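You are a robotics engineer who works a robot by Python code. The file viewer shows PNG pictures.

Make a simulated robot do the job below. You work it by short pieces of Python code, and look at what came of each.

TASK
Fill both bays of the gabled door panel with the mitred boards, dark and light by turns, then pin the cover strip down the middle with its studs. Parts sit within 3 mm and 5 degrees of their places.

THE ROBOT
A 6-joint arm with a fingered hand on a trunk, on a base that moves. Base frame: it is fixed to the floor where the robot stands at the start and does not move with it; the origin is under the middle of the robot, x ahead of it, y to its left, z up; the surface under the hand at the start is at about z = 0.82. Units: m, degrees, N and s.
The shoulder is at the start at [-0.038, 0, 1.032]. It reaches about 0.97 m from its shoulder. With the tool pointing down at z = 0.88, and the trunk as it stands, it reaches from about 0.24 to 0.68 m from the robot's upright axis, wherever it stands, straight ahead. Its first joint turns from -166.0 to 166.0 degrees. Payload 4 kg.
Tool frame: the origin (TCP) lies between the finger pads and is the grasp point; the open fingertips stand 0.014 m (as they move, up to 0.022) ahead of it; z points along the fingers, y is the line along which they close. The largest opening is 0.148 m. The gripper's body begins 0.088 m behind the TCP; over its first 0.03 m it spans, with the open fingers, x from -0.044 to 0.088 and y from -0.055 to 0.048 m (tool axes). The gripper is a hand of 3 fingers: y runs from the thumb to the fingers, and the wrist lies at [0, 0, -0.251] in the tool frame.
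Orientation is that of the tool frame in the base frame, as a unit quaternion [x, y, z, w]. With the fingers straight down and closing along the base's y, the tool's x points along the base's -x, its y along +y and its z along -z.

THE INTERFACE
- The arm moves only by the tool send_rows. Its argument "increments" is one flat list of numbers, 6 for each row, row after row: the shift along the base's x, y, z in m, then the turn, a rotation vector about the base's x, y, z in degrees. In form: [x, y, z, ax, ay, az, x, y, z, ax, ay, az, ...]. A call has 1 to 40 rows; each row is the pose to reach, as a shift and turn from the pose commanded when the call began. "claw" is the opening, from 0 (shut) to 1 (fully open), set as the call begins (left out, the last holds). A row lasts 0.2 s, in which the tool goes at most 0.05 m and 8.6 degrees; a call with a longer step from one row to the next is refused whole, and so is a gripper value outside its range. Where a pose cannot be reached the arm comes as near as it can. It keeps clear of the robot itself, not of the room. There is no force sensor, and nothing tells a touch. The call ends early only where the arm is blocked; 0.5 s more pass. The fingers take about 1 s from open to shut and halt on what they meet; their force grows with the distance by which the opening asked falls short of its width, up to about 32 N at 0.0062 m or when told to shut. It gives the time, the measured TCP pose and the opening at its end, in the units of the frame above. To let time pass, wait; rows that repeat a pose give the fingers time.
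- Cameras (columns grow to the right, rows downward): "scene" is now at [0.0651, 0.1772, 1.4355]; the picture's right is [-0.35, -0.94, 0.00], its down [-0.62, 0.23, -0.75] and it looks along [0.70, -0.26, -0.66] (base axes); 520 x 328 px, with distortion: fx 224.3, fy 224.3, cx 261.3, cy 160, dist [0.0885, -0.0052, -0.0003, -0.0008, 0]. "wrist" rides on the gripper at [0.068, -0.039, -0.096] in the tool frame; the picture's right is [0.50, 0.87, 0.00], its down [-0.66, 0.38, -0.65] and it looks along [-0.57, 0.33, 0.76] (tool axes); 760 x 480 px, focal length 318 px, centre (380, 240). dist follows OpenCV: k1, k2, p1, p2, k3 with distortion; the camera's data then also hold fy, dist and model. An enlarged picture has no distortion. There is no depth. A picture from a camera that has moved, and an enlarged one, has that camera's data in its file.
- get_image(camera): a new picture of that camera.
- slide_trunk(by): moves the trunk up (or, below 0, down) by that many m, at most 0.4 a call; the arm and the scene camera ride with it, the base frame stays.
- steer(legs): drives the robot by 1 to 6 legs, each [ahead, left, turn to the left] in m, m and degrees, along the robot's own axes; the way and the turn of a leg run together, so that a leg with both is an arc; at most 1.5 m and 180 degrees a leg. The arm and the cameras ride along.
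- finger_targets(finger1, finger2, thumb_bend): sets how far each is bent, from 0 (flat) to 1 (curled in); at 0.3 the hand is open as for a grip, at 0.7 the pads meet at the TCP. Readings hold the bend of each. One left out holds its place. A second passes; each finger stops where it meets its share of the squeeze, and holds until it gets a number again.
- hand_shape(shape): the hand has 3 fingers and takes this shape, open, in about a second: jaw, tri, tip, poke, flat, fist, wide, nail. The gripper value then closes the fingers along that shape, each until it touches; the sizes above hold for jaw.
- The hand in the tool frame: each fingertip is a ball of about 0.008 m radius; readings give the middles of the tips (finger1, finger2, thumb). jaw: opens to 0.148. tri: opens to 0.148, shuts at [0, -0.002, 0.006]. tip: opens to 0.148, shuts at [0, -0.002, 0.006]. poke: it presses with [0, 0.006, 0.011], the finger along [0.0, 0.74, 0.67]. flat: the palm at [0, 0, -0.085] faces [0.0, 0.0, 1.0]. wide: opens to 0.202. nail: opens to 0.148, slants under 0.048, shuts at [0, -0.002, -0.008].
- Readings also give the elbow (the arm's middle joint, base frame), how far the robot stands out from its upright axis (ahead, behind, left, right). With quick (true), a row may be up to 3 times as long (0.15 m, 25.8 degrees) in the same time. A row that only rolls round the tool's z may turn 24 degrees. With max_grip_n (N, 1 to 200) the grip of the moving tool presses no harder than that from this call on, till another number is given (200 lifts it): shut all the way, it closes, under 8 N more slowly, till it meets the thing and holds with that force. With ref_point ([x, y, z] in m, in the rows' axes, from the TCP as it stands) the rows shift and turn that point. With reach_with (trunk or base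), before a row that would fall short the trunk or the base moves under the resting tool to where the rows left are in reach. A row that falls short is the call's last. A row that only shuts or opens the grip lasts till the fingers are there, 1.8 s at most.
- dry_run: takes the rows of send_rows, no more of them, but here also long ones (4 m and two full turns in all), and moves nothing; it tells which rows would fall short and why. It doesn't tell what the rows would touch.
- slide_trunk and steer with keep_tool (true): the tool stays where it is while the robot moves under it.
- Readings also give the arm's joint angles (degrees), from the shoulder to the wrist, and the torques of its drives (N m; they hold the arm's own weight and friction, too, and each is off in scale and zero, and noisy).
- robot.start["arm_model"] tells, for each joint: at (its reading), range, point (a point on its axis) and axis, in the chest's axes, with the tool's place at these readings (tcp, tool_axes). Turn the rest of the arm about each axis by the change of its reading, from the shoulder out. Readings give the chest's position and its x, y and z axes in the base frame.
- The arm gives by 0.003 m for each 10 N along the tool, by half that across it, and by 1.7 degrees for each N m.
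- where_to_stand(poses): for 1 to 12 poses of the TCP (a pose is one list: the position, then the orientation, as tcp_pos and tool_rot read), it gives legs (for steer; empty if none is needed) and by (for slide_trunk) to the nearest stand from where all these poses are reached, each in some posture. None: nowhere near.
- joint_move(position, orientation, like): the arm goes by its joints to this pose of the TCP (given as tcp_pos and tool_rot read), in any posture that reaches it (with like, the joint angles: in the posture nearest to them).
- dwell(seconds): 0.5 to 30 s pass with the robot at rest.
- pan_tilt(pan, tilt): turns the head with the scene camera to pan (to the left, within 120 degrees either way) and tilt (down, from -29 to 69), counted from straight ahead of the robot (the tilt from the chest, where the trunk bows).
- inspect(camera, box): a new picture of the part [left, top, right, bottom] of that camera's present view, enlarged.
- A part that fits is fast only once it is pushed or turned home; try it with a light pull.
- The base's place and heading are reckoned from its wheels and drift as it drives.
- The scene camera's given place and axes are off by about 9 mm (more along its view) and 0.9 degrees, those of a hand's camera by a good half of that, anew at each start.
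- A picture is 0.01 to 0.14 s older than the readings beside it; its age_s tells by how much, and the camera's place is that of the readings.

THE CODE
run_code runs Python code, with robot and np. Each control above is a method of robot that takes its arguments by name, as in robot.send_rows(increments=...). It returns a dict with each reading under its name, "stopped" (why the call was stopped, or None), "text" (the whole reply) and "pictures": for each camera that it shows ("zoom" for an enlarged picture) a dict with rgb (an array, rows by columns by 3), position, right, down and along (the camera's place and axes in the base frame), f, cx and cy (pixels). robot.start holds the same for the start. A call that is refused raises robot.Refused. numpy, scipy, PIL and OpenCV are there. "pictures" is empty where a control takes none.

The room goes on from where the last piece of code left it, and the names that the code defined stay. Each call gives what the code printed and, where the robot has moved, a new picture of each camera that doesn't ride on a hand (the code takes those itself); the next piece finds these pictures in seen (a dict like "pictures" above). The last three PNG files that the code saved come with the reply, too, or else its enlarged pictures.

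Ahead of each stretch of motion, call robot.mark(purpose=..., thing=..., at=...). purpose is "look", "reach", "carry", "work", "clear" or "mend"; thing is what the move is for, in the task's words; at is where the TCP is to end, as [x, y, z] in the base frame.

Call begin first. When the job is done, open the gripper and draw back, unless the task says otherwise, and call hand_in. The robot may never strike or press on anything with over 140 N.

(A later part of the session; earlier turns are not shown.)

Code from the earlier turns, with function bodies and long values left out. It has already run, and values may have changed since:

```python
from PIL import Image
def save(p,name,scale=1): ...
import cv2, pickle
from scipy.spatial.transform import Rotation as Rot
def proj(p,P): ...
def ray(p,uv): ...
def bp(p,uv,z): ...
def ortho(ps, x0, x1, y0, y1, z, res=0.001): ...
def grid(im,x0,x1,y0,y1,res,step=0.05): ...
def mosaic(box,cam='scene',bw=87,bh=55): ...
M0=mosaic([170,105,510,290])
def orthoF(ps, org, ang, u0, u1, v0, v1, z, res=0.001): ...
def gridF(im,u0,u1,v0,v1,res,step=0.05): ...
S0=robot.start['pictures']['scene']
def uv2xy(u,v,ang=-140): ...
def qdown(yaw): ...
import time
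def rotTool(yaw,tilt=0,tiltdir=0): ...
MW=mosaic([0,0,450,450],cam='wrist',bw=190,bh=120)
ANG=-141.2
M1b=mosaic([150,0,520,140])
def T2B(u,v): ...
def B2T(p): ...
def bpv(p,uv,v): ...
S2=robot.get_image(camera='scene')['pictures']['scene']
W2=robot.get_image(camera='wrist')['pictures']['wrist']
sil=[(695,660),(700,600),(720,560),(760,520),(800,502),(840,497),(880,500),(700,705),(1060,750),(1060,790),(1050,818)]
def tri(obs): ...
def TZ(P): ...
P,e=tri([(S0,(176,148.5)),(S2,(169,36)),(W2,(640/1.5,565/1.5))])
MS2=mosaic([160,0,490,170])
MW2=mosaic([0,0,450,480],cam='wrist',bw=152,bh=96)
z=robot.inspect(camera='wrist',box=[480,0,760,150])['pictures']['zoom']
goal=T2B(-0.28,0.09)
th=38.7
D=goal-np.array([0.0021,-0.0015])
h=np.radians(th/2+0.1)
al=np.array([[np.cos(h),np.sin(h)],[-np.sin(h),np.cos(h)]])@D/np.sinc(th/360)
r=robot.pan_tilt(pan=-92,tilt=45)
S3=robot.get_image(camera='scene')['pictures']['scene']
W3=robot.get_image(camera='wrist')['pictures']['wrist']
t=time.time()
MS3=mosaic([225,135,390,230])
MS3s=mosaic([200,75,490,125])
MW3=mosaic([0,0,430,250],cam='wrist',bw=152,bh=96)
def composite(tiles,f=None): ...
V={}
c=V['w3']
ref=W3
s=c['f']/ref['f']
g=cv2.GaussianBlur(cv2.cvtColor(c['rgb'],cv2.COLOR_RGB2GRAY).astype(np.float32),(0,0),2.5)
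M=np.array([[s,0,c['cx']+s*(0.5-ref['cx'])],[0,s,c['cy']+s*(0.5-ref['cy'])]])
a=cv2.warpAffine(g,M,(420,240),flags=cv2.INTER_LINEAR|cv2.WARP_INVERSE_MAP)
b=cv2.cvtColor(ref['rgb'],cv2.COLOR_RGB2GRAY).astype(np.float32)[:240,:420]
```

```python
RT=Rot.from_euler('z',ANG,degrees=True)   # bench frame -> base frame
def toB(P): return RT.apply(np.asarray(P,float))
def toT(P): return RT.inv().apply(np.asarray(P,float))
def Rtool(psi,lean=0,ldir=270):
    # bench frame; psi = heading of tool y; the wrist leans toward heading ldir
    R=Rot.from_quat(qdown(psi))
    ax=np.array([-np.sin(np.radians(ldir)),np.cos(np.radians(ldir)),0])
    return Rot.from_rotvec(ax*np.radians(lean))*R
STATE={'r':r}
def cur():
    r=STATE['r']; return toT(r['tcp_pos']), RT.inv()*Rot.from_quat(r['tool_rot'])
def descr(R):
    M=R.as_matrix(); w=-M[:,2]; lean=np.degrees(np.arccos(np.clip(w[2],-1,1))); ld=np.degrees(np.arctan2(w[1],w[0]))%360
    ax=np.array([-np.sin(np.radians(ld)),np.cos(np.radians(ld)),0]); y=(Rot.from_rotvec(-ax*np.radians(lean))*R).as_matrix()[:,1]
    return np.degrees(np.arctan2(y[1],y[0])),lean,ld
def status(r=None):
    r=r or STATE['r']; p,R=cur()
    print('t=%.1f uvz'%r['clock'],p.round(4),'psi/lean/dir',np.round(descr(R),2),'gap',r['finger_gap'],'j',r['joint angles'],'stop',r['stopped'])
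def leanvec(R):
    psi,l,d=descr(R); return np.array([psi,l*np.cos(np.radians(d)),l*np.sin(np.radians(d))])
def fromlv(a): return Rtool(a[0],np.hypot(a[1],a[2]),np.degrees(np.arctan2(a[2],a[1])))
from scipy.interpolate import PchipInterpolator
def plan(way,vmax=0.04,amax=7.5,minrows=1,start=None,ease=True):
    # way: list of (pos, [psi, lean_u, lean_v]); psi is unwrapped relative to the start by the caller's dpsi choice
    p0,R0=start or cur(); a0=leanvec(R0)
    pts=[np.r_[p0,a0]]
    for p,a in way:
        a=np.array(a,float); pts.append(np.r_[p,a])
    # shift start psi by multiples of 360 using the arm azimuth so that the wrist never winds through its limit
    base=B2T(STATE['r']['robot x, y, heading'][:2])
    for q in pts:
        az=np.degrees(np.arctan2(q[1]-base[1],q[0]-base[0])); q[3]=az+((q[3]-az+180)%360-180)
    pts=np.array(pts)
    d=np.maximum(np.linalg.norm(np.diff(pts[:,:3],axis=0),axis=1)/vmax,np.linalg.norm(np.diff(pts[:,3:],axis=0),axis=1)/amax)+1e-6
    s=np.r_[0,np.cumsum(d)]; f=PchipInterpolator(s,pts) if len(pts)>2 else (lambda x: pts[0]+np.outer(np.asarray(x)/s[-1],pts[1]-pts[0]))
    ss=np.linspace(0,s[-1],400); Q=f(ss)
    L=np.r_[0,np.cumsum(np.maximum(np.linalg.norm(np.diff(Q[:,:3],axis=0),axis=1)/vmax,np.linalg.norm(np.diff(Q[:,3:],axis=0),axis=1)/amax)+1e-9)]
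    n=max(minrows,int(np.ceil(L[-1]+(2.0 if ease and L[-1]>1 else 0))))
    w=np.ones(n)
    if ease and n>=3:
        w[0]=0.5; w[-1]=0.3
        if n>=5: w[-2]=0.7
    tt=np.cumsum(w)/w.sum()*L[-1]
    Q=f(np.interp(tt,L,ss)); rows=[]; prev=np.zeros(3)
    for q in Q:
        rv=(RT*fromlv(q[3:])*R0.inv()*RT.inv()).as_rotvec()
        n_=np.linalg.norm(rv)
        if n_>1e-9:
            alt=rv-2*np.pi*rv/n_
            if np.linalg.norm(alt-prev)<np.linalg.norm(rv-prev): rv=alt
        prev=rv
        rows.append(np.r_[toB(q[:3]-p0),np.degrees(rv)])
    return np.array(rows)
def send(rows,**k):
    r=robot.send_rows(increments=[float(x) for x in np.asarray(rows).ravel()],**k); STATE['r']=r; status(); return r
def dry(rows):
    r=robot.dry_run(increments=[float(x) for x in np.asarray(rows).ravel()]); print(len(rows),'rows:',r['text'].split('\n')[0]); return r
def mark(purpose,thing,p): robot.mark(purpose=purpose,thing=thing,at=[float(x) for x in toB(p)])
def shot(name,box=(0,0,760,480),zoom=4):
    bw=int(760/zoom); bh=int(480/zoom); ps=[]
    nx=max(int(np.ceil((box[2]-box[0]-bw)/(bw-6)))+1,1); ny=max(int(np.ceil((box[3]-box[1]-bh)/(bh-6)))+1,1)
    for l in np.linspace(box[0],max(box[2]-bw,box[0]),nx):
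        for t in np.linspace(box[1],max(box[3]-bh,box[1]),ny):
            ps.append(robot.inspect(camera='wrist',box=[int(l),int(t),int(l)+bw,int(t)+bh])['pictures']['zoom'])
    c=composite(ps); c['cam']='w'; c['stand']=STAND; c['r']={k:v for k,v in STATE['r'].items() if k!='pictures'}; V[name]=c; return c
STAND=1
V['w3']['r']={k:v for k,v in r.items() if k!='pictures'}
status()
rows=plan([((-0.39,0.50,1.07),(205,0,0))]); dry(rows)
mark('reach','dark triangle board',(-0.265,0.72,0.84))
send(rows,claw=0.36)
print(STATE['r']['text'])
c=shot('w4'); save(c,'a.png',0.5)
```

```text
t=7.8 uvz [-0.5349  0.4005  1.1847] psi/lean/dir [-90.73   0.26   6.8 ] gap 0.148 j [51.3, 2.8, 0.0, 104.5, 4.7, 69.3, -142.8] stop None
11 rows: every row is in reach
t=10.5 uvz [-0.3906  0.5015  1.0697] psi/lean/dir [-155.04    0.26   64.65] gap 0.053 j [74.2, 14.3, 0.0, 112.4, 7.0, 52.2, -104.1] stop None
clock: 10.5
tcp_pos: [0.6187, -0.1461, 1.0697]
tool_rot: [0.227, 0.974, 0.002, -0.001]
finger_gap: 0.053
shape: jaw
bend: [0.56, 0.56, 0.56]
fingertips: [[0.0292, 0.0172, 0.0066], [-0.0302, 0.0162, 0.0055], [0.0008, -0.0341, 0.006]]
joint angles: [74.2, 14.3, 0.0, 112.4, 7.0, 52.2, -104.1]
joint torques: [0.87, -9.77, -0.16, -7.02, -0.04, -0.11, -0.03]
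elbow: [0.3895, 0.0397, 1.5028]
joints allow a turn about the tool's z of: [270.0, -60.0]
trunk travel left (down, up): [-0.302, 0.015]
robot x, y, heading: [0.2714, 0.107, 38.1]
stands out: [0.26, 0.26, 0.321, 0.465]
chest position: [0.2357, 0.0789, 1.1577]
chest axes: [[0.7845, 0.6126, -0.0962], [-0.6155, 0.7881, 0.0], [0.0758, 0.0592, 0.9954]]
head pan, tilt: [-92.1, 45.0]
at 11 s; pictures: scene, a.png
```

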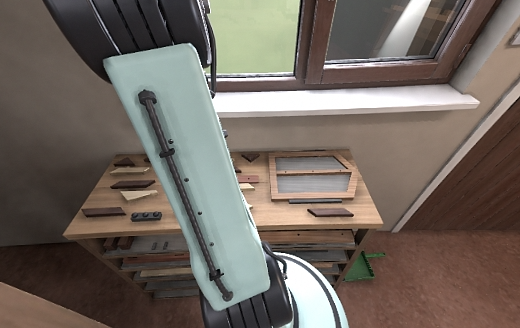

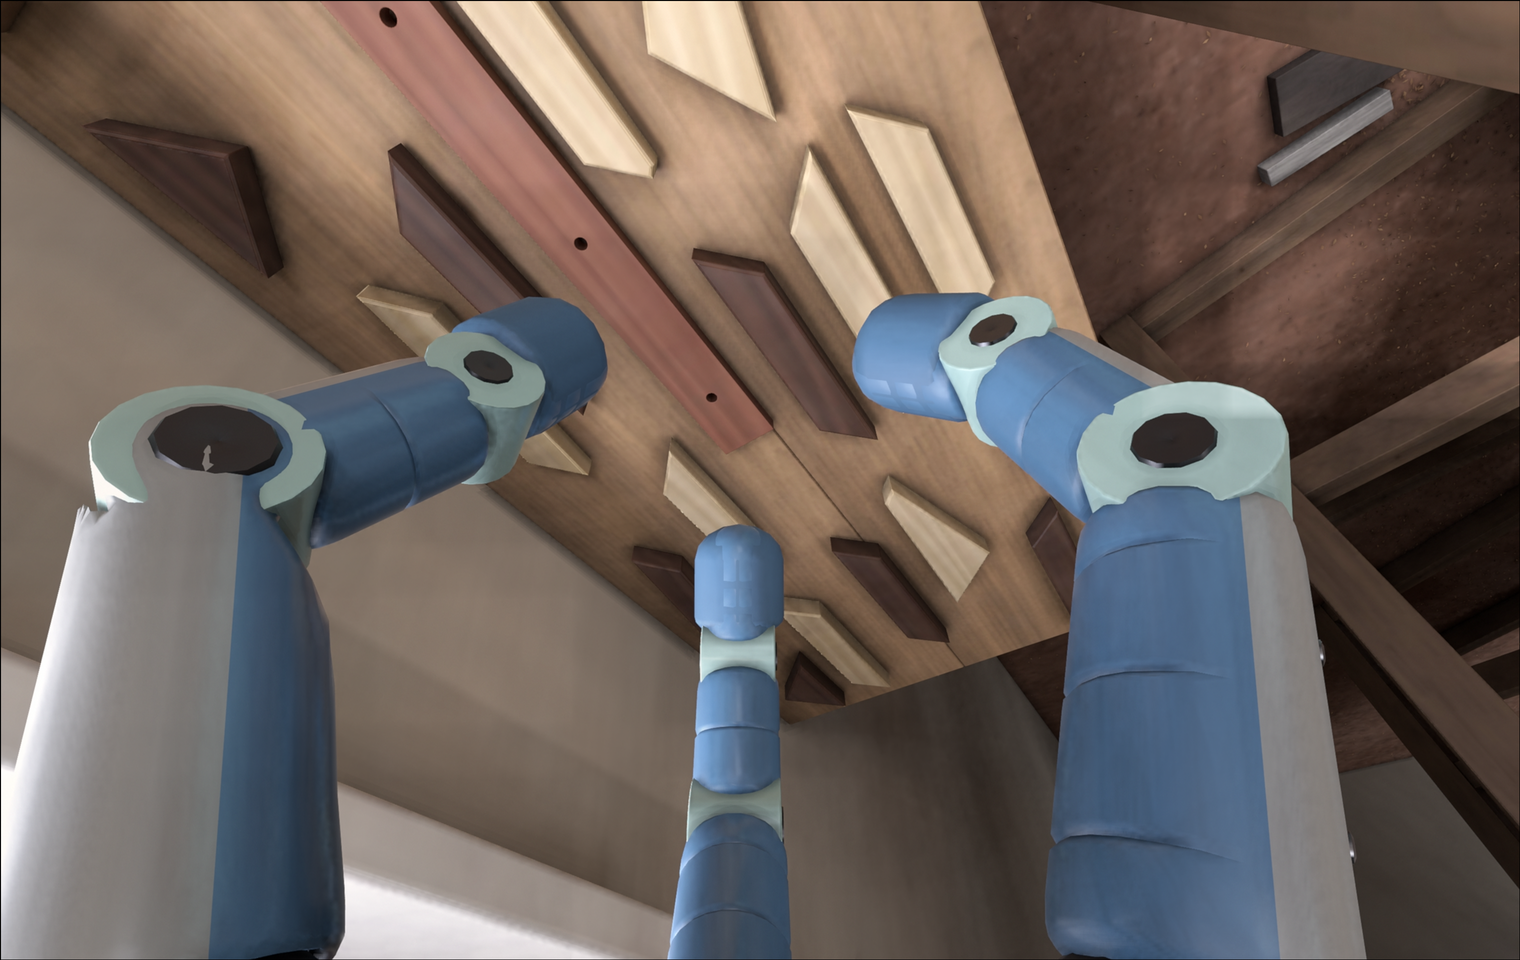

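```python
from scipy.optimize import least_squares
RTm=RT.as_matrix()
CAL={'s':np.zeros(6),'w':np.zeros(6)}
STD={0:np.zeros(3),1:np.zeros(3)}
DV={}
def camT(n,CAL_=None,STD_=None,DV_=None):
    v=V[n]; CAL_=CAL_ or CAL; STD_=STD_ or STD; DV_=DV if DV_ is None else DV_
    R=RTm.T@np.stack([v['right'],v['down'],v['along']],1); p=RTm.T@v['position']
    U,_,Vt=np.linalg.svd(R); R=U@Vt
    c=CAL_[v['cam']]+DV_.get(n,0)
    p=p+R@c[3:]; R=R@Rot.from_rotvec(c[:3]).as_matrix()
    s=STD_[v['stand']]; ca,sa=np.cos(s[2]),np.sin(s[2]); Z=np.array([[ca,-sa,0],[sa,ca,0],[0,0,1]])
    return Z@p+np.array([s[0],s[1],0]),Z@R
def cv(n,**k):
    p,R=camT(n,**k); v=V[n]
    return dict(rgb=v['rgb'],position=p,right=R[:,0],down=R[:,1],along=R[:,2],f=v['f'],cx=v['cx'],cy=v['cy'])
def top(n,u0,u1,v0,v1,z,res=0.0005,g=True,step=0.05):
    o=orthoF([cv(n)],(0,0),0,u0,u1,v0,v1,z,res)
    return gridF(o,u0,u1,v0,v1,res,step) if g else o
def findhole(n,P,rad=0.02):
    res=0.00025; o=top(n,P[0]-rad,P[0]+rad,P[1]-rad,P[1]+rad,P[2],res,False).astype(np.float32)[...,0]
    if (o==0).mean()>0.3: return None
    k=int(0.006/res); yy,xx=np.mgrid[-k:k+1,-k:k+1]; rr=np.hypot(xx,yy)*res
    T=np.where(rr<0.0031,0,1).astype(np.float32)
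    m=cv2.matchTemplate(o,T,cv2.TM_CCOEFF_NORMED); _,mx,_,loc=cv2.minMaxLoc(m)
    if mx<0.75: return None
    pt=o[loc[1]:loc[1]+2*k+1,loc[0]:loc[0]+2*k+1]; bg=np.median(pt[(rr>0.004)&(rr<0.006)]); fg=np.percentile(pt[rr<0.0025],75)
    w=np.clip((bg-pt)/(bg-fg)*1.6-0.3,0,1)*(rr<0.0048)
    c=np.array([P[0]-rad+(loc[0]+k+(w*xx).sum()/w.sum()+.5)*res,P[1]+rad-(loc[1]+k+(w*yy).sum()/w.sum()+.5)*res,P[2]])
    return proj(cv(n),c)[0],mx,np.sqrt(w.sum()/np.pi)*res
PTS={'h1':(-0.118,0.618,0.843),'h2':(0.0,0.618,0.843),'h3':(0.118,0.618,0.843),'s1':(-0.5,0.597,0.828),'s2':(-0.385,0.597,0.828),'s3':(-0.27,0.597,0.828)}
OBS=[]
for n in V:
    for k,P in PTS.items():
        h=findhole(n,np.array(P),0.03)
        if h: OBS.append((n,k,h[0])); print(n,k,h[0].round(1),round(h[1],2),round(h[2],5),bp(cv(n),h[0],P[2]).round(4))
```

```text
s0 h1 [1198.4  423.5] 0.95 0.00319 [-0.1113  0.6086  0.843 ]
s0 h2 [1406.5  496.2] 0.95 0.0032 [0.0047 0.6085 0.843 ]
s0 s1 [628.2 260.6] 0.92 0.00341 [-0.4974  0.5883  0.828 ]
s0 s2 [773.5 313. ] 0.91 0.00345 [-0.3837  0.5883  0.828 ]
s0 s3 [933.7 370.8] 0.91 0.00349 [-0.2696  0.5883  0.828 ]
s1 h1 [1443.8  268.2] 0.95 0.00322 [-0.1171  0.6088  0.843 ]
s1 h2 [1660.  356.] 0.96 0.00322 [-6.000e-04  6.089e-01  8.430e-01]
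s1 s1 [788.4  56.8] 0.92 0.00344 [-0.5049  0.5871  0.828 ]
s1 s2 [961.4 128.2] 0.91 0.00348 [-0.3906  0.5874  0.828 ]
s1 s3 [1144.8  203.9] 0.91 0.00351 [-0.2759  0.5877  0.828 ]
s2 h1 [1274.   425.9] 0.95 0.0032 [-0.1153  0.6072  0.843 ]
s2 h2 [1456.   505.4] 0.96 0.0032 [0.0009 0.607  0.843 ]
s2 h3 [1648.5  589.5] 0.96 0.0032 [0.1174 0.6067 0.843 ]
s2 s1 [712.  226.4] 0.92 0.00346 [-0.5036  0.5875  0.828 ]
s2 s2 [862.2 292.9] 0.92 0.00347 [-0.389   0.5873  0.828 ]
s2 s3 [1020.2  362.9] 0.9 0.00352 [-0.274   0.5872  0.828 ]
w0 h1 [870.  804.1] 0.96 0.00312 [-0.1158  0.6182  0.843 ]
w0 h2 [637.9 394.9] 0.95 0.00318 [0.002  0.6164 0.843 ]
w0 s1 [1280.6 1422.5] 0.92 0.00322 [-0.5059  0.6047  0.828 ]
w0 s2 [1212.7 1289.5] 0.93 0.00328 [-0.3902  0.6031  0.828 ]
w0 s3 [1124.1 1115.3] 0.94 0.00333 [-0.2742  0.6014  0.828 ]
w2 h1 [1243.6  776.2] 0.96 0.00313 [-0.1134  0.6194  0.843 ]
w2 h2 [1051.2  339.7] 0.97 0.00317 [0.0041 0.6172 0.843 ]
w2 s1 [1636.3 1536.1] 0.92 0.0033 [-0.5058  0.6074  0.828 ]
w2 s2 [1567.2 1365.2] 0.93 0.00337 [-0.3893  0.6055  0.828 ]
w2 s3 [1480.5 1149.7] 0.93 0.00338 [-0.2728  0.6035  0.828 ]
s3 h1 [508.5 571.7] 0.95 0.00315 [-0.1092  0.5993  0.843 ]
s3 h2 [669.5 567.6] 0.96 0.00313 [0.0062 0.5974 0.843 ]
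s3 h3 [830.2 563.6] 0.95 0.00313 [0.1221 0.5954 0.843 ]
s3 s3 [287.4 612. ] 0.92 0.00344 [-0.2674  0.5825  0.828 ]
w4 s1 [1422.9  794.7] 0.92 0.00341 [-0.4936  0.6082  0.828 ]
w4 s2 [1161.3  487.2] 0.91 0.00346 [-0.3766  0.6051  0.828 ]
at 11 s; pictures: none, as the robot has not moved
```

```python
# add table corners / sill corner picks (composite pixels)
MAN=[('w3','tFL',(994/0.7,822/0.7)),('w2','tFL',(1067/0.5,941/0.5)),('w4','tBL',(790/0.5,727/0.5)),('w2','tBL',(752/0.5,961/0.5)),('w3','tBL',(85/0.7,452/0.7))]
OBS+= [(n,k,np.array(p)) for n,k,p in MAN]
PTS.update({'tFL':(-0.89,0.39,0.815),'tBL':(-0.89,0.78,0.815)})
keys=list(PTS); names=list(V)
def unpack(x):
    C={'s':x[:6],'w':x[6:12]}; S={0:x[12:15],1:np.zeros(3)}; P=dict(zip(keys,x[15:].reshape(-1,3))); return C,S,P
def res(x):
    C,S,P=unpack(x); out=[]
    cams={n:cv(n,CAL_=C,STD_=S) for n in V}
    for n,k,uv in OBS: out+=list((proj(cams[n],P[k])[0]-uv)/(1.5 if k[0]!='t' else 4))
    out+=list(C['s']/np.r_[[0.01]*3,0.005,0.005,0.008])+list(C['w']/np.r_[[0.006]*3,0.003,0.003,0.005])+list(S[0]/[0.01,0.01,0.02])
    out+=[(P['h1'][2]-P['h2'][2])/2e-4,(P['h3'][2]-P['h2'][2])/2e-4,(P['s1'][2]-P['s2'][2])/2e-4,(P['s3'][2]-P['s2'][2])/2e-4,(P['tFL'][2]-P['tBL'][2])/2e-4]
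    return np.array(out)
x0=np.r_[np.zeros(15),np.array([PTS[k] for k in keys]).ravel()]
s=least_squares(res,x0,x_scale=0.01); C,S,P=unpack(s.x); print(s.cost); print(C,S); 
for k in P: print(k,P[k].round(4))
print(np.round(s.fun[:2*len(OBS)],1))
cov=np.linalg.inv(s.jac.T@s.jac); print(np.sqrt(np.diag(cov))[:21].round(4))
CAL.update(C); STD.update(S)
Image.fromarray(top('s2',-0.92,0.22,0.36,0.82,0.833,0.00075)).save('a.png')
Image.fromarray(top('s0',-0.92,0.22,0.36,0.82,0.833,0.00075)).save('b.png')
Image.fromarray(top('w2',-0.92,0.22,0.36,0.82,0.833,0.00075)).save('c.png')
```

```text
24.837067961454274
{'s': array([ 0.00912843, -0.00324604,  0.01257201,  0.00711531, -0.00367491,
        0.00309127]), 'w': array([-0.00258908,  0.01000623,  0.01228513, -0.00226822,  0.00060382,
       -0.00046471])} {0: array([-0.00021171, -0.00295057, -0.01186317]), 1: array([0., 0., 0.])}
h1 [-0.1051  0.61    0.8485]
h2 [0.0102 0.6061 0.8485]
h3 [0.1253 0.6021 0.8485]
s1 [-0.4939  0.605   0.8325]
s2 [-0.3783  0.6011  0.8324]
s3 [-0.2635  0.5972  0.8324]
tFL [-0.8858  0.4066  0.8288]
tBL [-0.869   0.7942  0.8288]
[ 0.2  0.5  1.   0.7 -0.7 -0.2 -0.  -0.   0.2  0.  -0.2  0.4  0.   0.3
 -0.  -0.4  0.6 -0.2  0.5 -0.1 -0.8  0.2 -0.6  0.1 -0.4 -0.1 -0.4  0.1
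 -0.   0.2 -0.3  0.  -1.3 -0.5 -1.6 -1.2 -1.   0.8 -0.9  0.4 -0.6  0.6
  0.9  0.6  1.5  1.9  0.2 -1.3  0.5 -1.2  1.1 -0.3  0.1 -0.5  0.4 -0.4
  0.5 -0.3  0.2 -0.9  0.2 -0.3  0.6  0.3  0.2  0.4 -0.6 -0.6  0.1 -1.6
  1.5  1.1 -0.8 -0. ]
[0.0034 0.0029 0.0015 0.003  0.003  0.0016 0.0016 0.0024 0.0026 0.0024
 0.0018 0.0019 0.0025 0.0016 0.003  0.0024 0.0025 0.0019 0.0024 0.0027
 0.0019]
at 11 s; pictures: a.png, b.png, c.png
```

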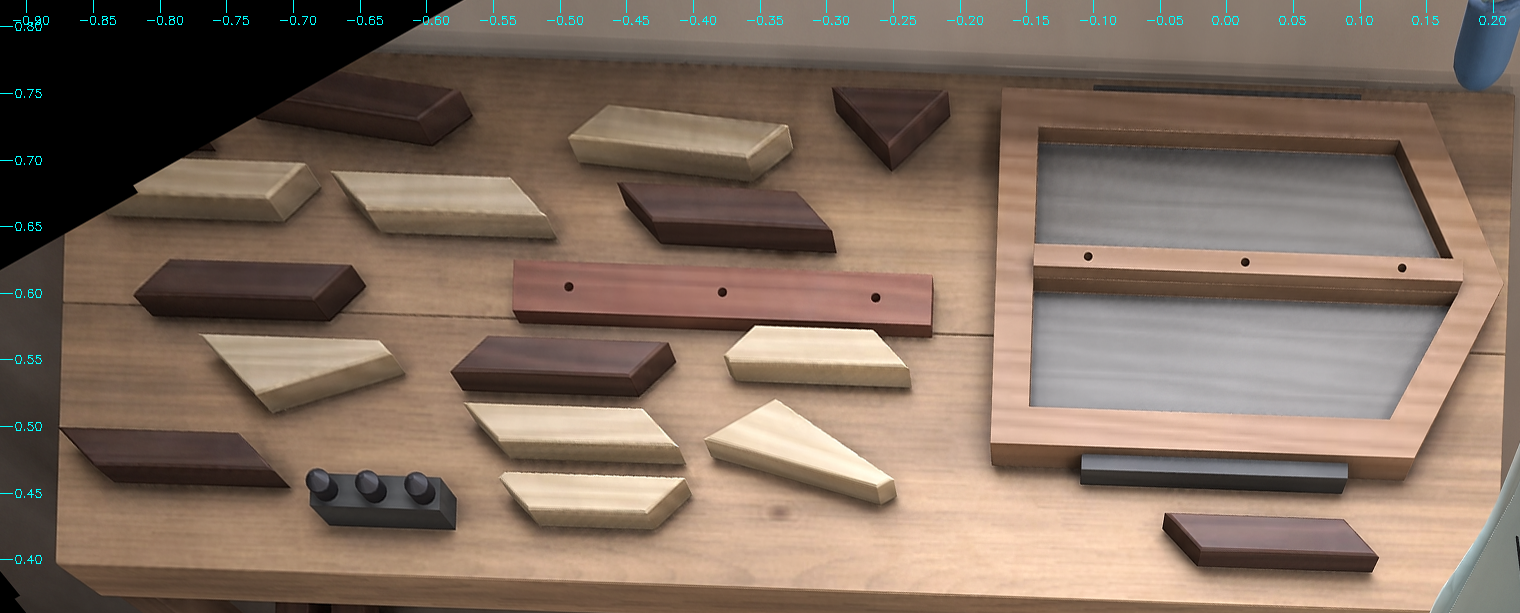

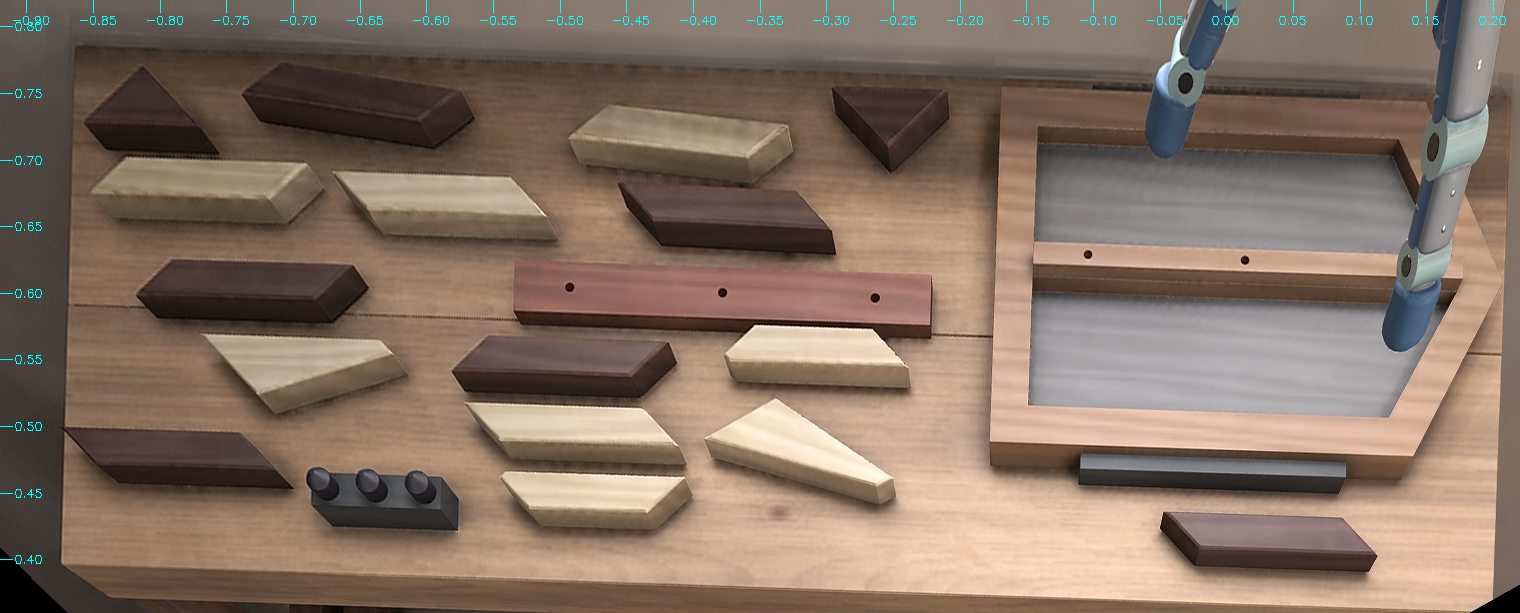

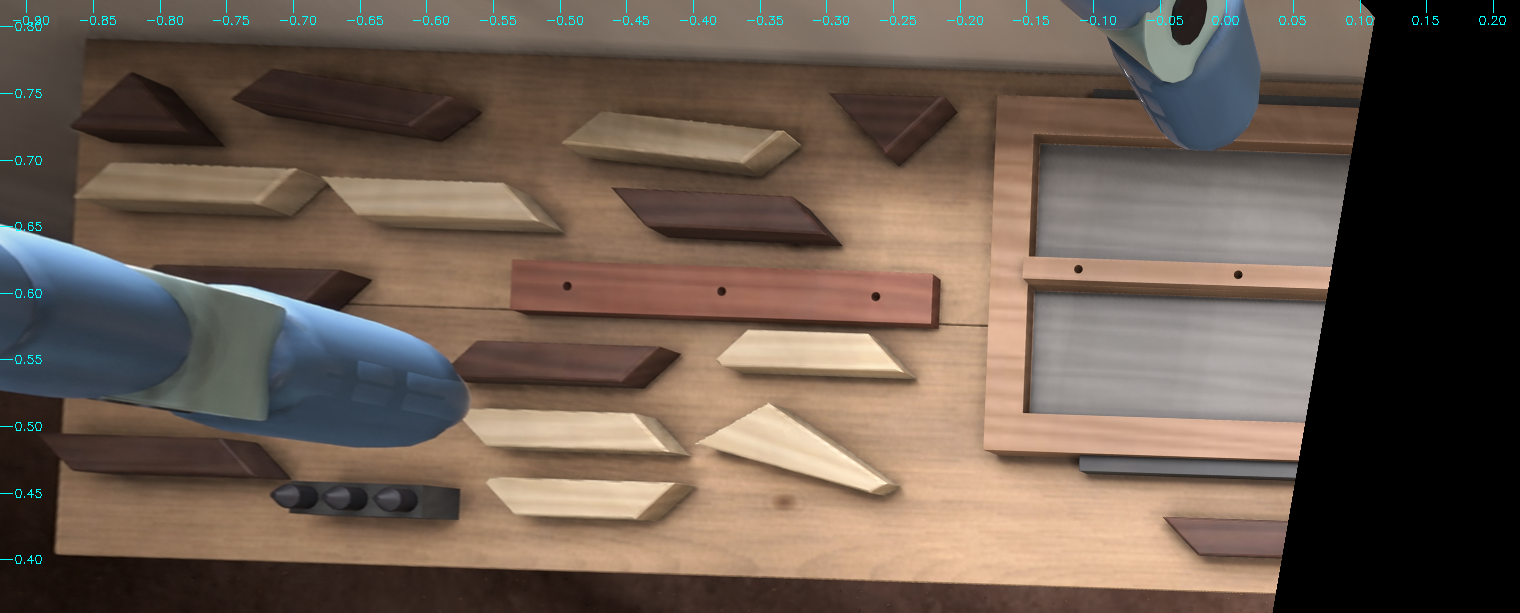

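```python
from scipy.spatial import ConvexHull
from scipy.ndimage import map_coordinates, gaussian_filter1d
# initial top-face picks (old frame) -> pixels of s0
picks={1:[(85,120),(143,67),(197,124)],2:[(243,95),(283,64),(463,89),(422,120)],3:[(833,87),(948,91),(889,147)],
4:[(619,183),(797,191),(833,230),(655,221)],5:[(137,295),(172,260),(352,265),(317,299)],6:[(453,372),(487,336),(668,342),(633,377)],
7:[(65,428),(243,433),(275,467),(98,462)],8:[(1164,512),(1342,518),(1377,556),(1199,550)],9:[(91,190),(124,157),(307,163),(272,197)],
10:[(333,172),(511,178),(546,215),(368,209)],11:[(569,137),(609,105),(788,125),(749,158)],12:[(202,334),(378,340),(388,352),(257,390)],
13:[(725,356),(757,325),(873,329),(908,367),(729,361)],14:[(465,403),(643,409),(676,446),(498,440)],15:[(501,472),(680,478),(683,482),(651,512),(533,509)],16:[(705,438),(776,400),(892,478),(878,484)]}
def o2px(n,pts): 
    pts=np.array(pts,float); return proj(cv(n),np.c_[-0.92+pts[:,0]*0.00075,0.82-pts[:,1]*0.00075,np.full(len(pts),0.833)])[0]
pk={k:o2px('s0',v) for k,v in picks.items()}
ppk=o2px('s2',[(1030,406),(1390,418),(1396,141),(1039,128),(992,443),(1412,457),(1503,285),(1427,103),(1002,89),(1035,244),(1462,259),(1462,282),(1034,266),(514,260),(933,275),(932,324),(513,311),(1081,455),(1347,464),(1347,480),(1081,470)])
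# re-align the bench frame
dA=-1.96; ANG+=dA; RT=Rot.from_euler('z',ANG,degrees=True); RTm=RT.as_matrix()
EU=np.array([np.cos(np.radians(ANG)),np.sin(np.radians(ANG))]); EV=np.array([-EU[1],EU[0]])
print(bp(cv('s2'),ppk[:9],0.840).round(4)); print(bp(cv('s2'),ppk[9:13],0.8485).round(4)); print(bp(cv('s2'),ppk[13:17],0.8325).round(4)); print(bp(cv('s2'),ppk[17:],0.836).round(4))
KIND={1:('tri',-1),3:('tri',1),13:('pent',1),15:('pent',-1),12:('gab',1),16:('gab',-1),4:('par',1),7:('par',1),8:('par',1),10:('par',1),14:('par',1),2:('par',-1),5:('par',-1),6:('par',-1),9:('par',-1),11:('par',-1)}
PAR=dict(z0=0.8235,T=0.018,c=0.001,B=0.094,P=0.039,k=1.0,ta=0.061,pe=0.006,pP=0.039,g1=0.06,g2=0.012)
def shape(kind,m,q):
    B=q['B']; k=q['k']
    if kind=='par': P=[(0,0),(q['P'],0),(q['P']+k*B,B),(k*B,B)]
    if kind=='tri': P=[(0,B-q['ta']/k),(q['ta'],B),(0,B)]
    if kind=='pent': a=q['pe']+k*B-q['pP']; P=[(0,0),(q['pe'],0),(q['pe']+k*B,B),(a,B),(0,B-a/k)]
    if kind=='gab': P=[(0,0),(q['g1'],0),(k*B+q['g2'],B),(k*B,B)]
    P=np.array(P,float)-{'par':(0.0665,0.047),'tri':(0.018,0.076),'pent':(0.042,0.055),'gab':(0.058,0.036)}[kind]
    if m<0: P=(P*[1,-1])[::-1]
    return P
def rot2(a): return np.array([[np.cos(a),-np.sin(a)],[np.sin(a),np.cos(a)]])
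for b in picks:
    Q=bp(cv('s0'),pk[b],0.8415)[::-1,:2]; Pl=shape(*KIND[b],PAR); best=None
    for sft in range(len(Q)):
        Qs=np.roll(Q,sft,0); a=Pl-Pl.mean(0); c=Qs-Qs.mean(0)
        th=np.arctan2((a[:,0]*c[:,1]-a[:,1]*c[:,0]).sum(),(a*c).sum()); e=np.abs(a@rot2(th).T-c).max()
        if best is None or e<best[0]-1e-7: best=(e,th,Qs.mean(0)-rot2(th)@Pl.mean(0))
    print(b,KIND[b],round(best[0],4),round(np.degrees(best[1]),1),best[2].round(4))
    PAR['u%d'%b],PAR['v%d'%b],PAR['a%d'%b]=best[2][0],best[2][1],best[1]
```

```text
[[-0.1648  0.5036  0.84  ]
 [ 0.1026  0.5039  0.84  ]
 [ 0.1     0.7095  0.84  ]
 [-0.1652  0.7101  0.84  ]
 [-0.1921  0.4752  0.84  ]
 [ 0.1199  0.4755  0.84  ]
 [ 0.1831  0.6054  0.84  ]
 [ 0.122   0.7385  0.84  ]
 [-0.1936  0.7381  0.84  ]]
[[-0.1648  0.6145  0.8485]
 [ 0.1484  0.6142  0.8485]
 [ 0.149   0.5974  0.8485]
 [-0.165   0.5984  0.8485]]
[[-0.556   0.6069  0.8325]
 [-0.2413  0.6064  0.8325]
 [-0.2408  0.5696  0.8325]
 [-0.5554  0.5686  0.8325]]
[[-0.1257  0.4721  0.836 ]
 [ 0.0731  0.4722  0.836 ]
 [ 0.0735  0.4602  0.836 ]
 [-0.1253  0.4609  0.836 ]]
1 ('tri', -1) 0.0017 -135.1 [-0.8291  0.7059]
2 ('par', -1) 0.0013 39.1 [-0.6734  0.7165]
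3 ('tri', 1) 0.0007 135.1 [-0.276   0.7148]
4 ('par', 1) 0.0008 -45.7 [-0.3947  0.6415]
5 ('par', -1) 0.0013 45.6 [-0.7487  0.5751]
6 ('par', -1) 0.0019 45.4 [-0.5134  0.5261]
7 ('par', 1) 0.0024 -44.6 [-0.7993  0.4492]
8 ('par', 1) 0.001 -45.0 [0.0159 0.4131]
9 ('par', -1) 0.0029 45.0 [-0.7853  0.65  ]
10 ('par', 1) 0.001 -44.9 [-0.6068  0.6437]
11 ('par', -1) 0.0012 40.5 [-0.4315  0.6958]
12 ('gab', 1) 0.0019 -45.2 [-0.7139  0.519 ]
13 ('pent', 1) 0.0008 -44.9 [-0.3239  0.5405]
14 ('par', 1) 0.0017 -45.1 [-0.5041  0.4763]
15 ('pent', -1) 0.0249 -130.3 [-0.4874  0.4289]
16 ('gab', -1) 0.0013 31.8 [-0.3362  0.4693]
at 11 s; pictures: none, as the robot has not moved
```

```python
PAR.update(u15=-0.497,v15=0.4295,a15=np.radians(-135))
PAR.update(pu=-0.0106,pv=0.6061,pa=0.0,zf=0.830,zo=0.840,zr=0.8485,hr=0.008,hb=0.103,hf=0.131,ub=-0.154,ubo=-0.182,ug=0.112,gs=0.49,ugo=0.131,ur=0.159,hs=0.1153,
  su=-0.3986,sv=0.5878,sa=0.0,sL=0.157,sW=0.0188,sT=0.009,tv0=0.377,tv1=0.765,tu0=-0.899,tu1=0.185,ta_=0.0,sill_v=0.725,sill_z=1.08,sill_t=0.035)
def inset(P,c):
    n=len(P); out=[]
    for i in range(n):
        a=P[i]-P[i-1]; b=P[(i+1)%n]-P[i]; a=a/np.linalg.norm(a); b=b/np.linalg.norm(b)
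        na=np.array([-a[1],a[0]]); nb=np.array([-b[1],b[0]]); out.append(P[i]+c*(na+nb)/(1+na@nb))
    return np.array(out)
def boardverts(b,q):
    P=shape(*KIND[b],q); I=inset(P,q['c']); T=q['T']
    L=np.r_[np.c_[P,np.zeros(len(P))],np.c_[P,np.full(len(P),T-q['c'])],np.c_[I,np.full(len(P),T)]]
    return L
def place(L,u,v,a,z): return np.c_[L[:,:2]@rot2(a).T+[u,v],L[:,2]+z]
def prism(P,z0,z1): P=np.array(P,float); return np.r_[np.c_[P,np.full(len(P),z0)],np.c_[P,np.full(len(P),z1)]]
def panelparts(q):
    hb,hf,ub,ubo,ug,gs,ugo,hr=[q[k] for k in 'hb hf ub ubo ug gs ugo hr'.split()]
    ap=ug+gs*hb; apo=ugo+gs*hf; z0=q['z0']; zo=q['zo']
    parts={'fn':prism([(ubo,-hf),(ugo,-hf),(ug,-hb),(ub,-hb)],z0,zo),'ff':prism([(ub,hb),(ug,hb),(ugo,hf),(ubo,hf)],z0,zo),
     'fb':prism([(ubo,-hf),(ub,-hb),(ub,hb),(ubo,hf)],z0,zo),'gn':prism([(ugo,-hf),(apo,0),(ap,0),(ug,-hb)],z0,zo),'gf':prism([(ug,hb),(ap,0),(apo,0),(ugo,hf)],z0,zo),
     'rail':prism([(ub,-hr),(q['ur'],-hr),(q['ur'],hr),(ub,hr)],q['zf'],q['zr'])}
    zf=q['zf']; gr=ug+gs*(hb-hr)
    E=[((ub,-hb,zo),(ug,-hb,zo)),((ub,hb,zo),(ug,hb,zo)),((ub,-hb,zo),(ub,-hr,zo)),((ub,hr,zo),(ub,hb,zo)),((ug,-hb,zo),(gr,-hr,zo)),((ug,hb,zo),(gr,hr,zo)),
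       ((ub,-hb,zf),(ug,-hb,zf)),((ub,hb,zf),(ug,hb,zf)),((ub,-hb,zf),(ub,-hr,zf)),((ub,hr,zf),(ub,hb,zf)),((ug,-hb,zf),(gr,-hr,zf)),((ug,hb,zf),(gr,hr,zf)),
       ((ub,-hr,zf),(gr,-hr,zf)),((ub,hr,zf),(gr,hr,zf)),((ub,-hr,q['zr']),(q['ur'],-hr,q['zr'])),((ub,hr,q['zr']),(q['ur'],hr,q['zr'])),
       ((ubo,-hf,zo),(ugo,-hf,zo)),((ubo,hf,zo),(ugo,hf,zo)),((ubo,-hf,zo),(ubo,hf,zo)),((ugo,-hf,zo),(apo,0,zo)),((ugo,hf,zo),(apo,0,zo))]
    parts={k:place(v,q['pu'],q['pv'],q['pa'],0) for k,v in parts.items()}
    return parts,place(np.array(E,float).reshape(-1,3),q['pu'],q['pv'],q['pa'],0)
def world(q,boards):
    O={}
    for b in boards: O[b]=place(boardverts(b,q),q['u%d'%b],q['v%d'%b],q['a%d'%b],q['z0'])
    O['strip']=place(prism([(-q['sL'],-q['sW']),(q['sL'],-q['sW']),(q['sL'],q['sW']),(-q['sL'],q['sW'])],0,q['sT']),q['su'],q['sv'],q['sa'],q['z0'])
    parts,E=panelparts(q); O['pedges']=E
    z0=q['z0']; sv=q['sill_v']; sz=q['sill_z']
    O['tedges']=place(np.array([(q['tu0'],q['tv0'],z0),(q['tu1'],q['tv0'],z0),(q['tu0'],q['tv0'],z0),(q['tu0'],q['tv1'],z0),(q['tu1'],q['tv0'],z0),(q['tu1'],q['tv1'],z0)]),0,0,q['ta_'],0)
    O['holes']=np.r_[place(np.array([(-q['hs'],0,q['zr']),(0,0,q['zr']),(q['hs'],0,q['zr'])]),q['pu'],q['pv'],q['pa'],0),place(np.array([(-q['hs']+q.get('sh',0),0,q['sT']),(q.get('sh',0),0,q['sT']),(q['hs']+q.get('sh',0),0,q['sT'])]),q['su'],q['sv'],q['sa'],z0)]
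    return O,parts
PAR['sh']=0.0
def occluded(cam,X,hulls):
    occ=np.zeros(len(X),bool); D=X-cam
    for eq in hulls:
        a=eq[:,:3]@cam+eq[:,3]+0.0003; b=D@eq[:,:3].T
        with np.errstate(divide='ignore',invalid='ignore'): t=-a/b
        tin=np.where(b<0,t,-np.inf).max(1); tout=np.where(b>0,t,np.inf).min(1)
        occ|=(tin<tout)&(tin<1)&(tout>0)
    return occ
def fmask(v):
    if 'mask' not in v:
        im=cv2.blur(v['rgb'],(5,5)).astype(int); m=((im[...,2]>im[...,0]+14)|(im[...,1]>im[...,0]+9))
        m=cv2.morphologyEx(m.astype(np.uint8),cv2.MORPH_OPEN,np.ones((5,5),np.uint8))
        m=cv2.morphologyEx(m,cv2.MORPH_CLOSE,np.ones((41,41),np.uint8))|(~v['valid']).astype(np.uint8)
        v['mask']=cv2.dilate(m,np.ones((21,21),np.uint8))>0
    return v['mask']
def measure(n,c,A,Bp,hulls,R,minlen=14,step=4,thr=1.6):
    v=V[n]; (a,b),zc=proj(c,np.array([A,Bp]))
    if zc.min()<0.02:
        if zc.max()<0.03: return None
        t=(0.02-zc[0])/(zc[1]-zc[0]); M=A+t*(Bp-A); A,Bp=(M,Bp) if zc[0]<0.02 else (A,M); (a,b),zc=proj(c,np.array([A,Bp]))
    L=np.linalg.norm(b-a)
    if L<minlen: return None
    N=int(min(L/step,400)); e=min(0.25,5/L); t=np.linspace(e,1-e,max(N,4)); X=A+t[:,None]*(Bp-A); uv=proj(c,X)[0]
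    H,W=v['rgb'].shape[:2]; ok=(uv[:,0]>R+4)&(uv[:,0]<W-R-5)&(uv[:,1]>R+4)&(uv[:,1]<H-R-5)
    if ok.sum()<4: return None
    X,uv=X[ok],uv[ok]; ok=~fmask(v)[uv[:,1].astype(int),uv[:,0].astype(int)]
    if hulls: ok&=~occluded(c['position'],X,hulls)
    if ok.sum()<4: return None
    X,uv=X[ok],uv[ok]; d=(b-a)/L; nr=np.array([-d[1],d[0]]); s=np.arange(-R-4,R+4.01,0.5)
    prof=0
    for o in (-1.5,0,1.5):
        G=(uv[:,None]+s[None,:,None]*nr+o*d).astype(np.float32); prof=prof+cv2.remap(v['rgb'],G[...,0],G[...,1],cv2.INTER_CUBIC).astype(np.float32)/3
    g=np.linalg.norm(gaussian_filter1d(prof,2.2,axis=1,order=1),axis=2)*2
    w=g*np.exp(-0.5*(s/(R*0.9))**2); w[:,:8]=0; w[:,-8:]=0; i=w.argmax(1); j=np.arange(len(i))
    for _ in range(3): i=np.clip(i+(g[j,np.minimum(i+1,len(s)-1)]>g[j,i]).astype(int)-(g[j,i-1]>g[j,i]).astype(int),1,len(s)-2)
    y0,y1,y2=g[j,i-1],g[j,i],g[j,i+1]; off=s[i]+0.5*np.clip(0.5*(y0-y2)/np.minimum(y0-2*y1+y2,-1e-6),-1,1)
    ok=y1>thr
    if ok.sum()<4: return None
    x=(uv-a)@d; x,off,y1=x[ok],off[ok],y1[ok]
    best=None; rng=np.random.default_rng(0)
    for _ in range(25):
        i,j=rng.choice(len(x),2,replace=False)
        if abs(x[i]-x[j])<0.25*np.ptp(x): continue
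        m=(off[j]-off[i])/(x[j]-x[i]); inl=np.abs(off-off[i]-m*(x-x[i]))<0.8
        if best is None or inl.sum()>best.sum(): best=inl
    if best is None or best.sum()<max(4,0.45*len(x)): return None
    pf=np.polyfit(x[best],off[best],1); xs=np.percentile(x[best],[15,85])
    return a+xs[:,None]*d+np.polyval(pf,xs)[:,None]*nr,int(best.sum()),float(np.median(y1[best]))
def hulleq(X): return np.unique(ConvexHull(X).equations.round(7),axis=0)
def collect(n,q,boards,R,what=('b','p','t','s')):
    O,parts=world(q,boards); c=cv(n); H={k:hulleq(O[k]) for k in list(boards)+['strip']}; H.update({k:hulleq(x) for k,x in parts.items()}); out=[]
    for k in (list(boards) if 'b' in what else [])+(['strip'] if 's' in what else []):
        uv,zc=proj(c,O[k])
        if zc.min()<0.02: continue
        hv=ConvexHull(uv).vertices; hl=[h for kk,h in H.items() if kk!=k]
        for i,j in zip(hv,np.roll(hv,-1)):
            m=measure(n,c,O[k][i],O[k][j],hl,R)
            if m: out.append((n,k,i,j)+m)
    for k,w in (('pedges','p'),('tedges','t')):
        if w not in what: continue
        for i in range(0,len(O[k]),2):
            m=measure(n,c,O[k][i],O[k][i+1],list(H.values()),R)
            if m: out.append((n,k,i,i+1)+m)
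    return out
HOL=[(n,['h1','h2','h3','s1','s2','s3'].index(k),uv) for n,k,uv in OBS if k[0]!='t']
def bundle(EO,HO,free,boards,cal=True,dv=True,verbose=True,sig=0.5):
    views=sorted(set(e[0] for e in EO)|set(h[0] for h in HO)); np_=len(free)
    x0=np.r_[[PAR[k] for k in free],CAL['s'],CAL['w'],STD[0],*( [STD[s] for s in sorted(STD) if s>1]),np.concatenate([DV.get(n,np.zeros(6)) for n in views])]
    ns=len(STD)-1; sk=[0]+[s for s in sorted(STD) if s>1]
    O,_=world(PAR,boards); off={}; t=0
    for k in O: off[k]=t; t+=len(O[k])
    byv={n:(np.array([off[e[1]]+e[2] for e in EO if e[0]==n],int),np.array([off[e[1]]+e[3] for e in EO if e[0]==n],int),np.array([e[4] for e in EO if e[0]==n]).reshape(-1,2,2),
            np.array([min(1,np.sqrt(e[5]/25)) for e in EO if e[0]==n]),np.array([off['holes']+h[1] for h in HO if h[0]==n],int),np.array([h[2] for h in HO if h[0]==n]).reshape(-1,2)) for n in views}
    def un(x):
        q=dict(PAR); q.update(zip(free,x[:np_])); C={'s':x[np_:np_+6],'w':x[np_+6:np_+12]}; S={1:np.zeros(3)}
        for i,s in enumerate(sk): S[s]=x[np_+12+3*i:np_+15+3*i]
        return q,C,S,dict(zip(views,x[np_+12+3*ns:].reshape(-1,6)))
    cache={}
    def f(x):
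        q,C,S,D=un(x); key=x[:np_].tobytes()
        if cache.get('k')!=key: cache['k']=key; cache['X']=np.concatenate(list(world(q,boards)[0].values()))
        X=cache['X']; out=[]
        for n in views:
            ia,ib,pts,w,ih,hp=byv[n]; p,Rm=camT(n,C,S,D); v=V[n]; Y=(X-p)@Rm
            if len(ia):
                l=np.cross(Y[ia],Y[ib]); l/=np.linalg.norm(l[:,:2],axis=1)[:,None]
                rr=(l[:,None,0]*(pts[...,0]-v['cx'])+l[:,None,1]*(pts[...,1]-v['cy'])+l[:,None,2]*v['f'])
                out.append((rr*w[:,None]/sig).ravel())
            if len(ih): out.append(((Y[ih,:2]/Y[ih,2:]*v['f']+[v['cx'],v['cy']]-hp)/sig).ravel())
        e=np.concatenate(out); e=np.sign(e)*np.sqrt(np.log1p(e*e/2)*2)
        pr=[C['s']/np.r_[[0.01]*3,0.005,0.005,0.008],C['w']/np.r_[[0.006]*3,0.003,0.003,0.005]]+[S[s]/[0.01,0.01,0.02] for s in sk]
        pr+=[D[n]/(np.r_[[0.001]*3,[0.0004]*3] if V[n]['cam']=='w' else np.r_[[0.002]*3,[0.001]*3]) for n in views]
        pr.append((x[:np_]-x0[:np_])/0.02)
        return np.r_[e,np.concatenate(pr)]
    s=least_squares(f,x0,x_scale=0.001,max_nfev=25); q,C,S,D=un(s.x); PAR.update(q); CAL.update(C); STD.update(S); DV.update(D)
    sd=np.sqrt(np.diag(np.linalg.inv(s.jac.T@s.jac)))
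    if verbose: print('n',len(s.fun),'cost',round(s.cost,1),'median',np.median(np.abs(s.fun)).round(2))
    return dict(zip(free,sd[:np_])),sd[np_:np_+12]
BO=list(range(1,17)); FREE=[k for k in PAR if not k.startswith('sill') and k not in ('tv1',)]
t=time.time()
for R in (10,6,4):
    EO=sum([collect(n,PAR,BO,R) for n in V],[]); sd,sc=bundle(EO,HOL,FREE,BO); print(R,len(EO),time.time()-t)
print({k:(round(PAR[k],5),round(sd[k],5)) for k in FREE if not (k[0] in 'uva' and k[1:].isdigit())})
print(CAL,sc.round(4)); print({n:(d*1000).round(1) for n,d in DV.items()})
```

```text
n 1447 cost 764.4 median 0.3
10 617 36.64755415916443
n 1503 cost 422.3 median 0.29
6 645 75.65194058418274
n 1507 cost 337.6 median 0.29
4 647 96.41788649559021
{'z0': (np.float64(0.82248), np.float64(0.0023)), 'T': (np.float64(0.01669), np.float64(0.00019)), 'c': (np.float64(0.00146), np.float64(0.00021)), 'B': (np.float64(0.09445), np.float64(0.00023)), 'P': (np.float64(0.03897), np.float64(0.0001)), 'k': (np.float64(1.0027), np.float64(0.00192)), 'ta': (np.float64(0.0615), np.float64(0.00017)), 'pe': (np.float64(0.00626), np.float64(0.00015)), 'pP': (np.float64(0.03891), np.float64(0.00013)), 'g1': (np.float64(0.06107), np.float64(0.00018)), 'g2': (np.float64(0.0135), np.float64(0.00019)), 'pu': (np.float64(-0.01314), np.float64(0.00114)), 'pv': (np.float64(0.60433), np.float64(0.00115)), 'pa': (np.float64(-0.00019), np.float64(0.00196)), 'zf': (np.float64(0.83141), np.float64(0.00229)), 'zo': (np.float64(0.8407), np.float64(0.00228)), 'zr': (np.float64(0.84898), np.float64(0.00227)), 'hr': (np.float64(0.00804), np.float64(4e-05)), 'hb': (np.float64(0.10318), np.float64(0.00023)), 'hf': (np.float64(0.13109), np.float64(0.00029)), 'ub': (np.float64(-0.15545), np.float64(0.00034)), 'ubo': (np.float64(-0.18314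), np.float64(0.0004)), 'ug': (np.float64(0.1134), np.float64(0.00029)), 'gs': (np.float64(0.4751), np.float64(0.00199)), 'ugo': (np.float64(0.13193), np.float64(0.00034)), 'ur': (np.float64(0.159), np.float64(0.02)), 'hs': (np.float64(0.1152), np.float64(0.00025)), 'su': (np.float64(-0.40191), np.float64(0.00085)), 'sv': (np.float64(0.58708), np.float64(0.00087)), 'sa': (np.float64(-5e-05), np.float64(0.00199)), 'sL': (np.float64(0.15731), np.float64(0.00036)), 'sW': (np.float64(0.01917), np.float64(8e-05)), 'sT': (np.float64(0.00877), np.float64(0.00012)), 'tv0': (np.float64(0.37392), np.float64(0.00098)), 'tu0': (np.float64(-0.90547), np.float64(0.00148)), 'tu1': (np.float64(0.19214), np.float64(0.00143)), 'ta_': (np.float64(-0.0005), np.float64(0.00194)), 'sh': (np.float64(-1e-05), np.float64(0.00012))}
{'s': array([ 0.00375962, -0.00399908,  0.01356214,  0.00431298, -0.00828436,
        0.00018042]), 'w': array([-0.00218554,  0.00060556,  0.00578613,  0.00374777,  0.00119092,
        0.00386854])} [0.0011 0.0015 0.0018 0.0011 0.0014 0.0018 0.0006 0.0014 0.0015 0.0007
 0.0014 0.0017]
{'s0': array([ 0.5, -0.4,  0.4, -0.2,  0.1, -0.4]), 's1': array([-0. , -0.2,  0.2, -0.1,  0.5, -0. ]), 's2': array([-0.5,  0. , -0.3, -0.3, -0.7,  0.5]), 's3': array([ 0.2,  0.4,  0.3,  0.7, -0.2, -0.1]), 'w0': array([-0.7, -0.7, -0.1, -0.5, -0.2, -1.3]), 'w2': array([ 1.2,  0.5, -0.2,  0.5,  0.5,  0.8]), 'w3': array([-0.3,  0.3, -0.1,  0. , -0. ,  0. ]), 'w4': array([-0.2, -0.1,  0.6,  0.1, -0.3,  0.5])}
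at 11 s; pictures: none, as the robot has not moved
```

```python
def linevz(obs):
    A=[];b=[]
    for n,px in obs:
        c=cv(n); d=ray(c,np.array(px,float)); nn=np.array([d[2],-d[1]]); nn/=np.linalg.norm(nn); A.append(nn); b.append(nn@c['position'][1:])
    x=np.linalg.lstsq(np.array(A),np.array(b),rcond=None)[0]; return x.round(4),(np.array(A)@x-b).round(4)
print('bottom',linevz([('w2',(680,1580)),('w2',(1372,2226)),('w4',(680,1566)),('w4',(1344,1824)),('s3',(125,250)),('s3',(1557,212))]))
tp=linevz([('w2',(724,1770)),('w2',(1336,2296)),('w4',(690,1746)),('w4',(1120,1916)),('s3',(125,215)),('s3',(1577,183))]); print('top',tp)
print('wall',bp(cv('s3'),np.array([(1522.,134),(1487,132)]),tp[0][1]),bp(cv('w2'),np.array([(1194.,2294),(1220,2306)]),tp[0][1]),'sill left end',bp(cv('w2'),np.array([1340.,2300]),tp[0][1]))
print('table back',bp(cv('w4'),np.array([(4.,212),(700,740),(1380,1310)]),PAR['z0']),bp(cv('w3'),np.array([(30.,10),(121,646)]),PAR['z0']))
for b in BO: print(b,KIND[b],round(PAR['u%d'%b],4),round(PAR['v%d'%b],4),round(np.degrees(PAR['a%d'%b]),2))
# finger geometry in the tool frame from the wrist picture
def toolcam(n):
    r=V[n]['r']; p=toT(r['tcp_pos']); R=(RT.inv()*Rot.from_quat(r['tool_rot'])).as_matrix(); c=cv(n,DV_={})
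    c['position']=R.T@(c['position']-p)
    for k in ('right','down','along'): c[k]=R.T@c[k]
    return c
def onplane(c,px,az,off):
    e=np.array([np.cos(np.radians(az)),np.sin(np.radians(az)),0]); nn=np.array([-e[1],e[0],0]); 
    if nn@c['position']<0: nn=-nn
    d=ray(c,np.array(px,float)); t=(off-nn@c['position'])/(nn@d); P=c['position']+t*d; return np.array([P@e,P[2]]).round(4)
c=toolcam('w4'); print(c['position'],c['along'])
print('w4 f1 mid joint',onplane(c,(430,880),30,0.009),'distal',onplane(c,(976,734),30,0.008),'| thumb',onplane(c,(2346,878),270,0.009),onplane(c,(1984,658),270,0.008),'outer rim',onplane(c,(180,900),30,0.008),onplane(c,(2580,880),270,0.008))
im=V['w4']['rgb'].copy()
for tp_ in V['w4']['r']['fingertips']:
    uv,zc=proj(c,np.array(tp_)); ds=np.random.randn(3000,3); ds/=np.linalg.norm(ds,axis=1)[:,None]
    h=cv2.convexHull(proj(c,np.array(tp_)+0.008*ds)[0].astype(np.int32)); cv2.polylines(im,[h],True,(255,255,0),2)
Image.fromarray(im[500:1500,750:2250]).save('a.png')
im=V['w4']['rgb'].copy(); O,parts=world(PAR,BO); c=cv('w4')
for k in BO+['strip']:
    uv,zc=proj(c,O[k]); h=cv2.convexHull((uv*16).astype(np.int32)); cv2.polylines(im,[h],True,(0,255,0),1,cv2.LINE_AA,4)
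Image.fromarray(im[0:1000,100:1700]).save('b.png')
```

```text
bottom (array([0.722 , 1.0502]), array([-0.0011,  0.0002,  0.0006, -0.0007, -0.0008,  0.0018]))
top (array([0.7064, 1.0865]), array([-0.0013,  0.0035, -0.0032,  0.0027, -0.0001, -0.0016]))
wall [[0.5608661  0.76537148 1.0865    ]
 [0.53923814 0.76902424 1.0865    ]] [[-0.64394269  0.76780367  1.0865    ]
 [-0.66084865  0.7643242   1.0865    ]] sill left end [-0.66069171  0.71372424  1.0865    ]
table back [[-0.20740848  0.7697059   0.82247772]
 [-0.38204935  0.76340716  0.82247772]
 [-0.74132165  0.77727014  0.82247772]] [[-0.73252338  0.76870376  0.82247772]
 [-0.90560116  0.76818866  0.82247772]]
1 ('tri', -1) -0.8352 0.7065 -135.24
2 ('par', -1) -0.6808 0.7182 38.06
3 ('tri', 1) -0.2793 0.7173 135.18
4 ('par', 1) -0.4003 0.644 -45.84
5 ('par', -1) -0.7565 0.5766 45.27
6 ('par', -1) -0.5197 0.5283 44.89
7 ('par', 1) -0.8096 0.4499 -44.74
8 ('par', 1) 0.0155 0.4152 -44.93
9 ('par', -1) -0.7929 0.651 45.02
10 ('par', 1) -0.6127 0.6458 -45.03
11 ('par', -1) -0.4366 0.698 40.59
12 ('gab', 1) -0.7207 0.5202 -44.97
13 ('pent', 1) -0.3287 0.543 -44.94
14 ('par', 1) -0.5099 0.4785 -44.87
15 ('pent', -1) -0.4983 0.4281 -135.02
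16 ('gab', -1) -0.3412 0.4707 31.16
[ 0.06682642 -0.03251264 -0.09459296] [-0.56793121  0.32800254  0.75489634]
w4 f1 mid joint [-0.5456  0.3556] distal [-0.1012  0.1038] | thumb [-0.2144  0.1309] [-0.1096  0.1372] outer rim [-15.2101   9.796 ] [-0.5018  0.3162]
at 11 s; pictures: a.png, b.png
```

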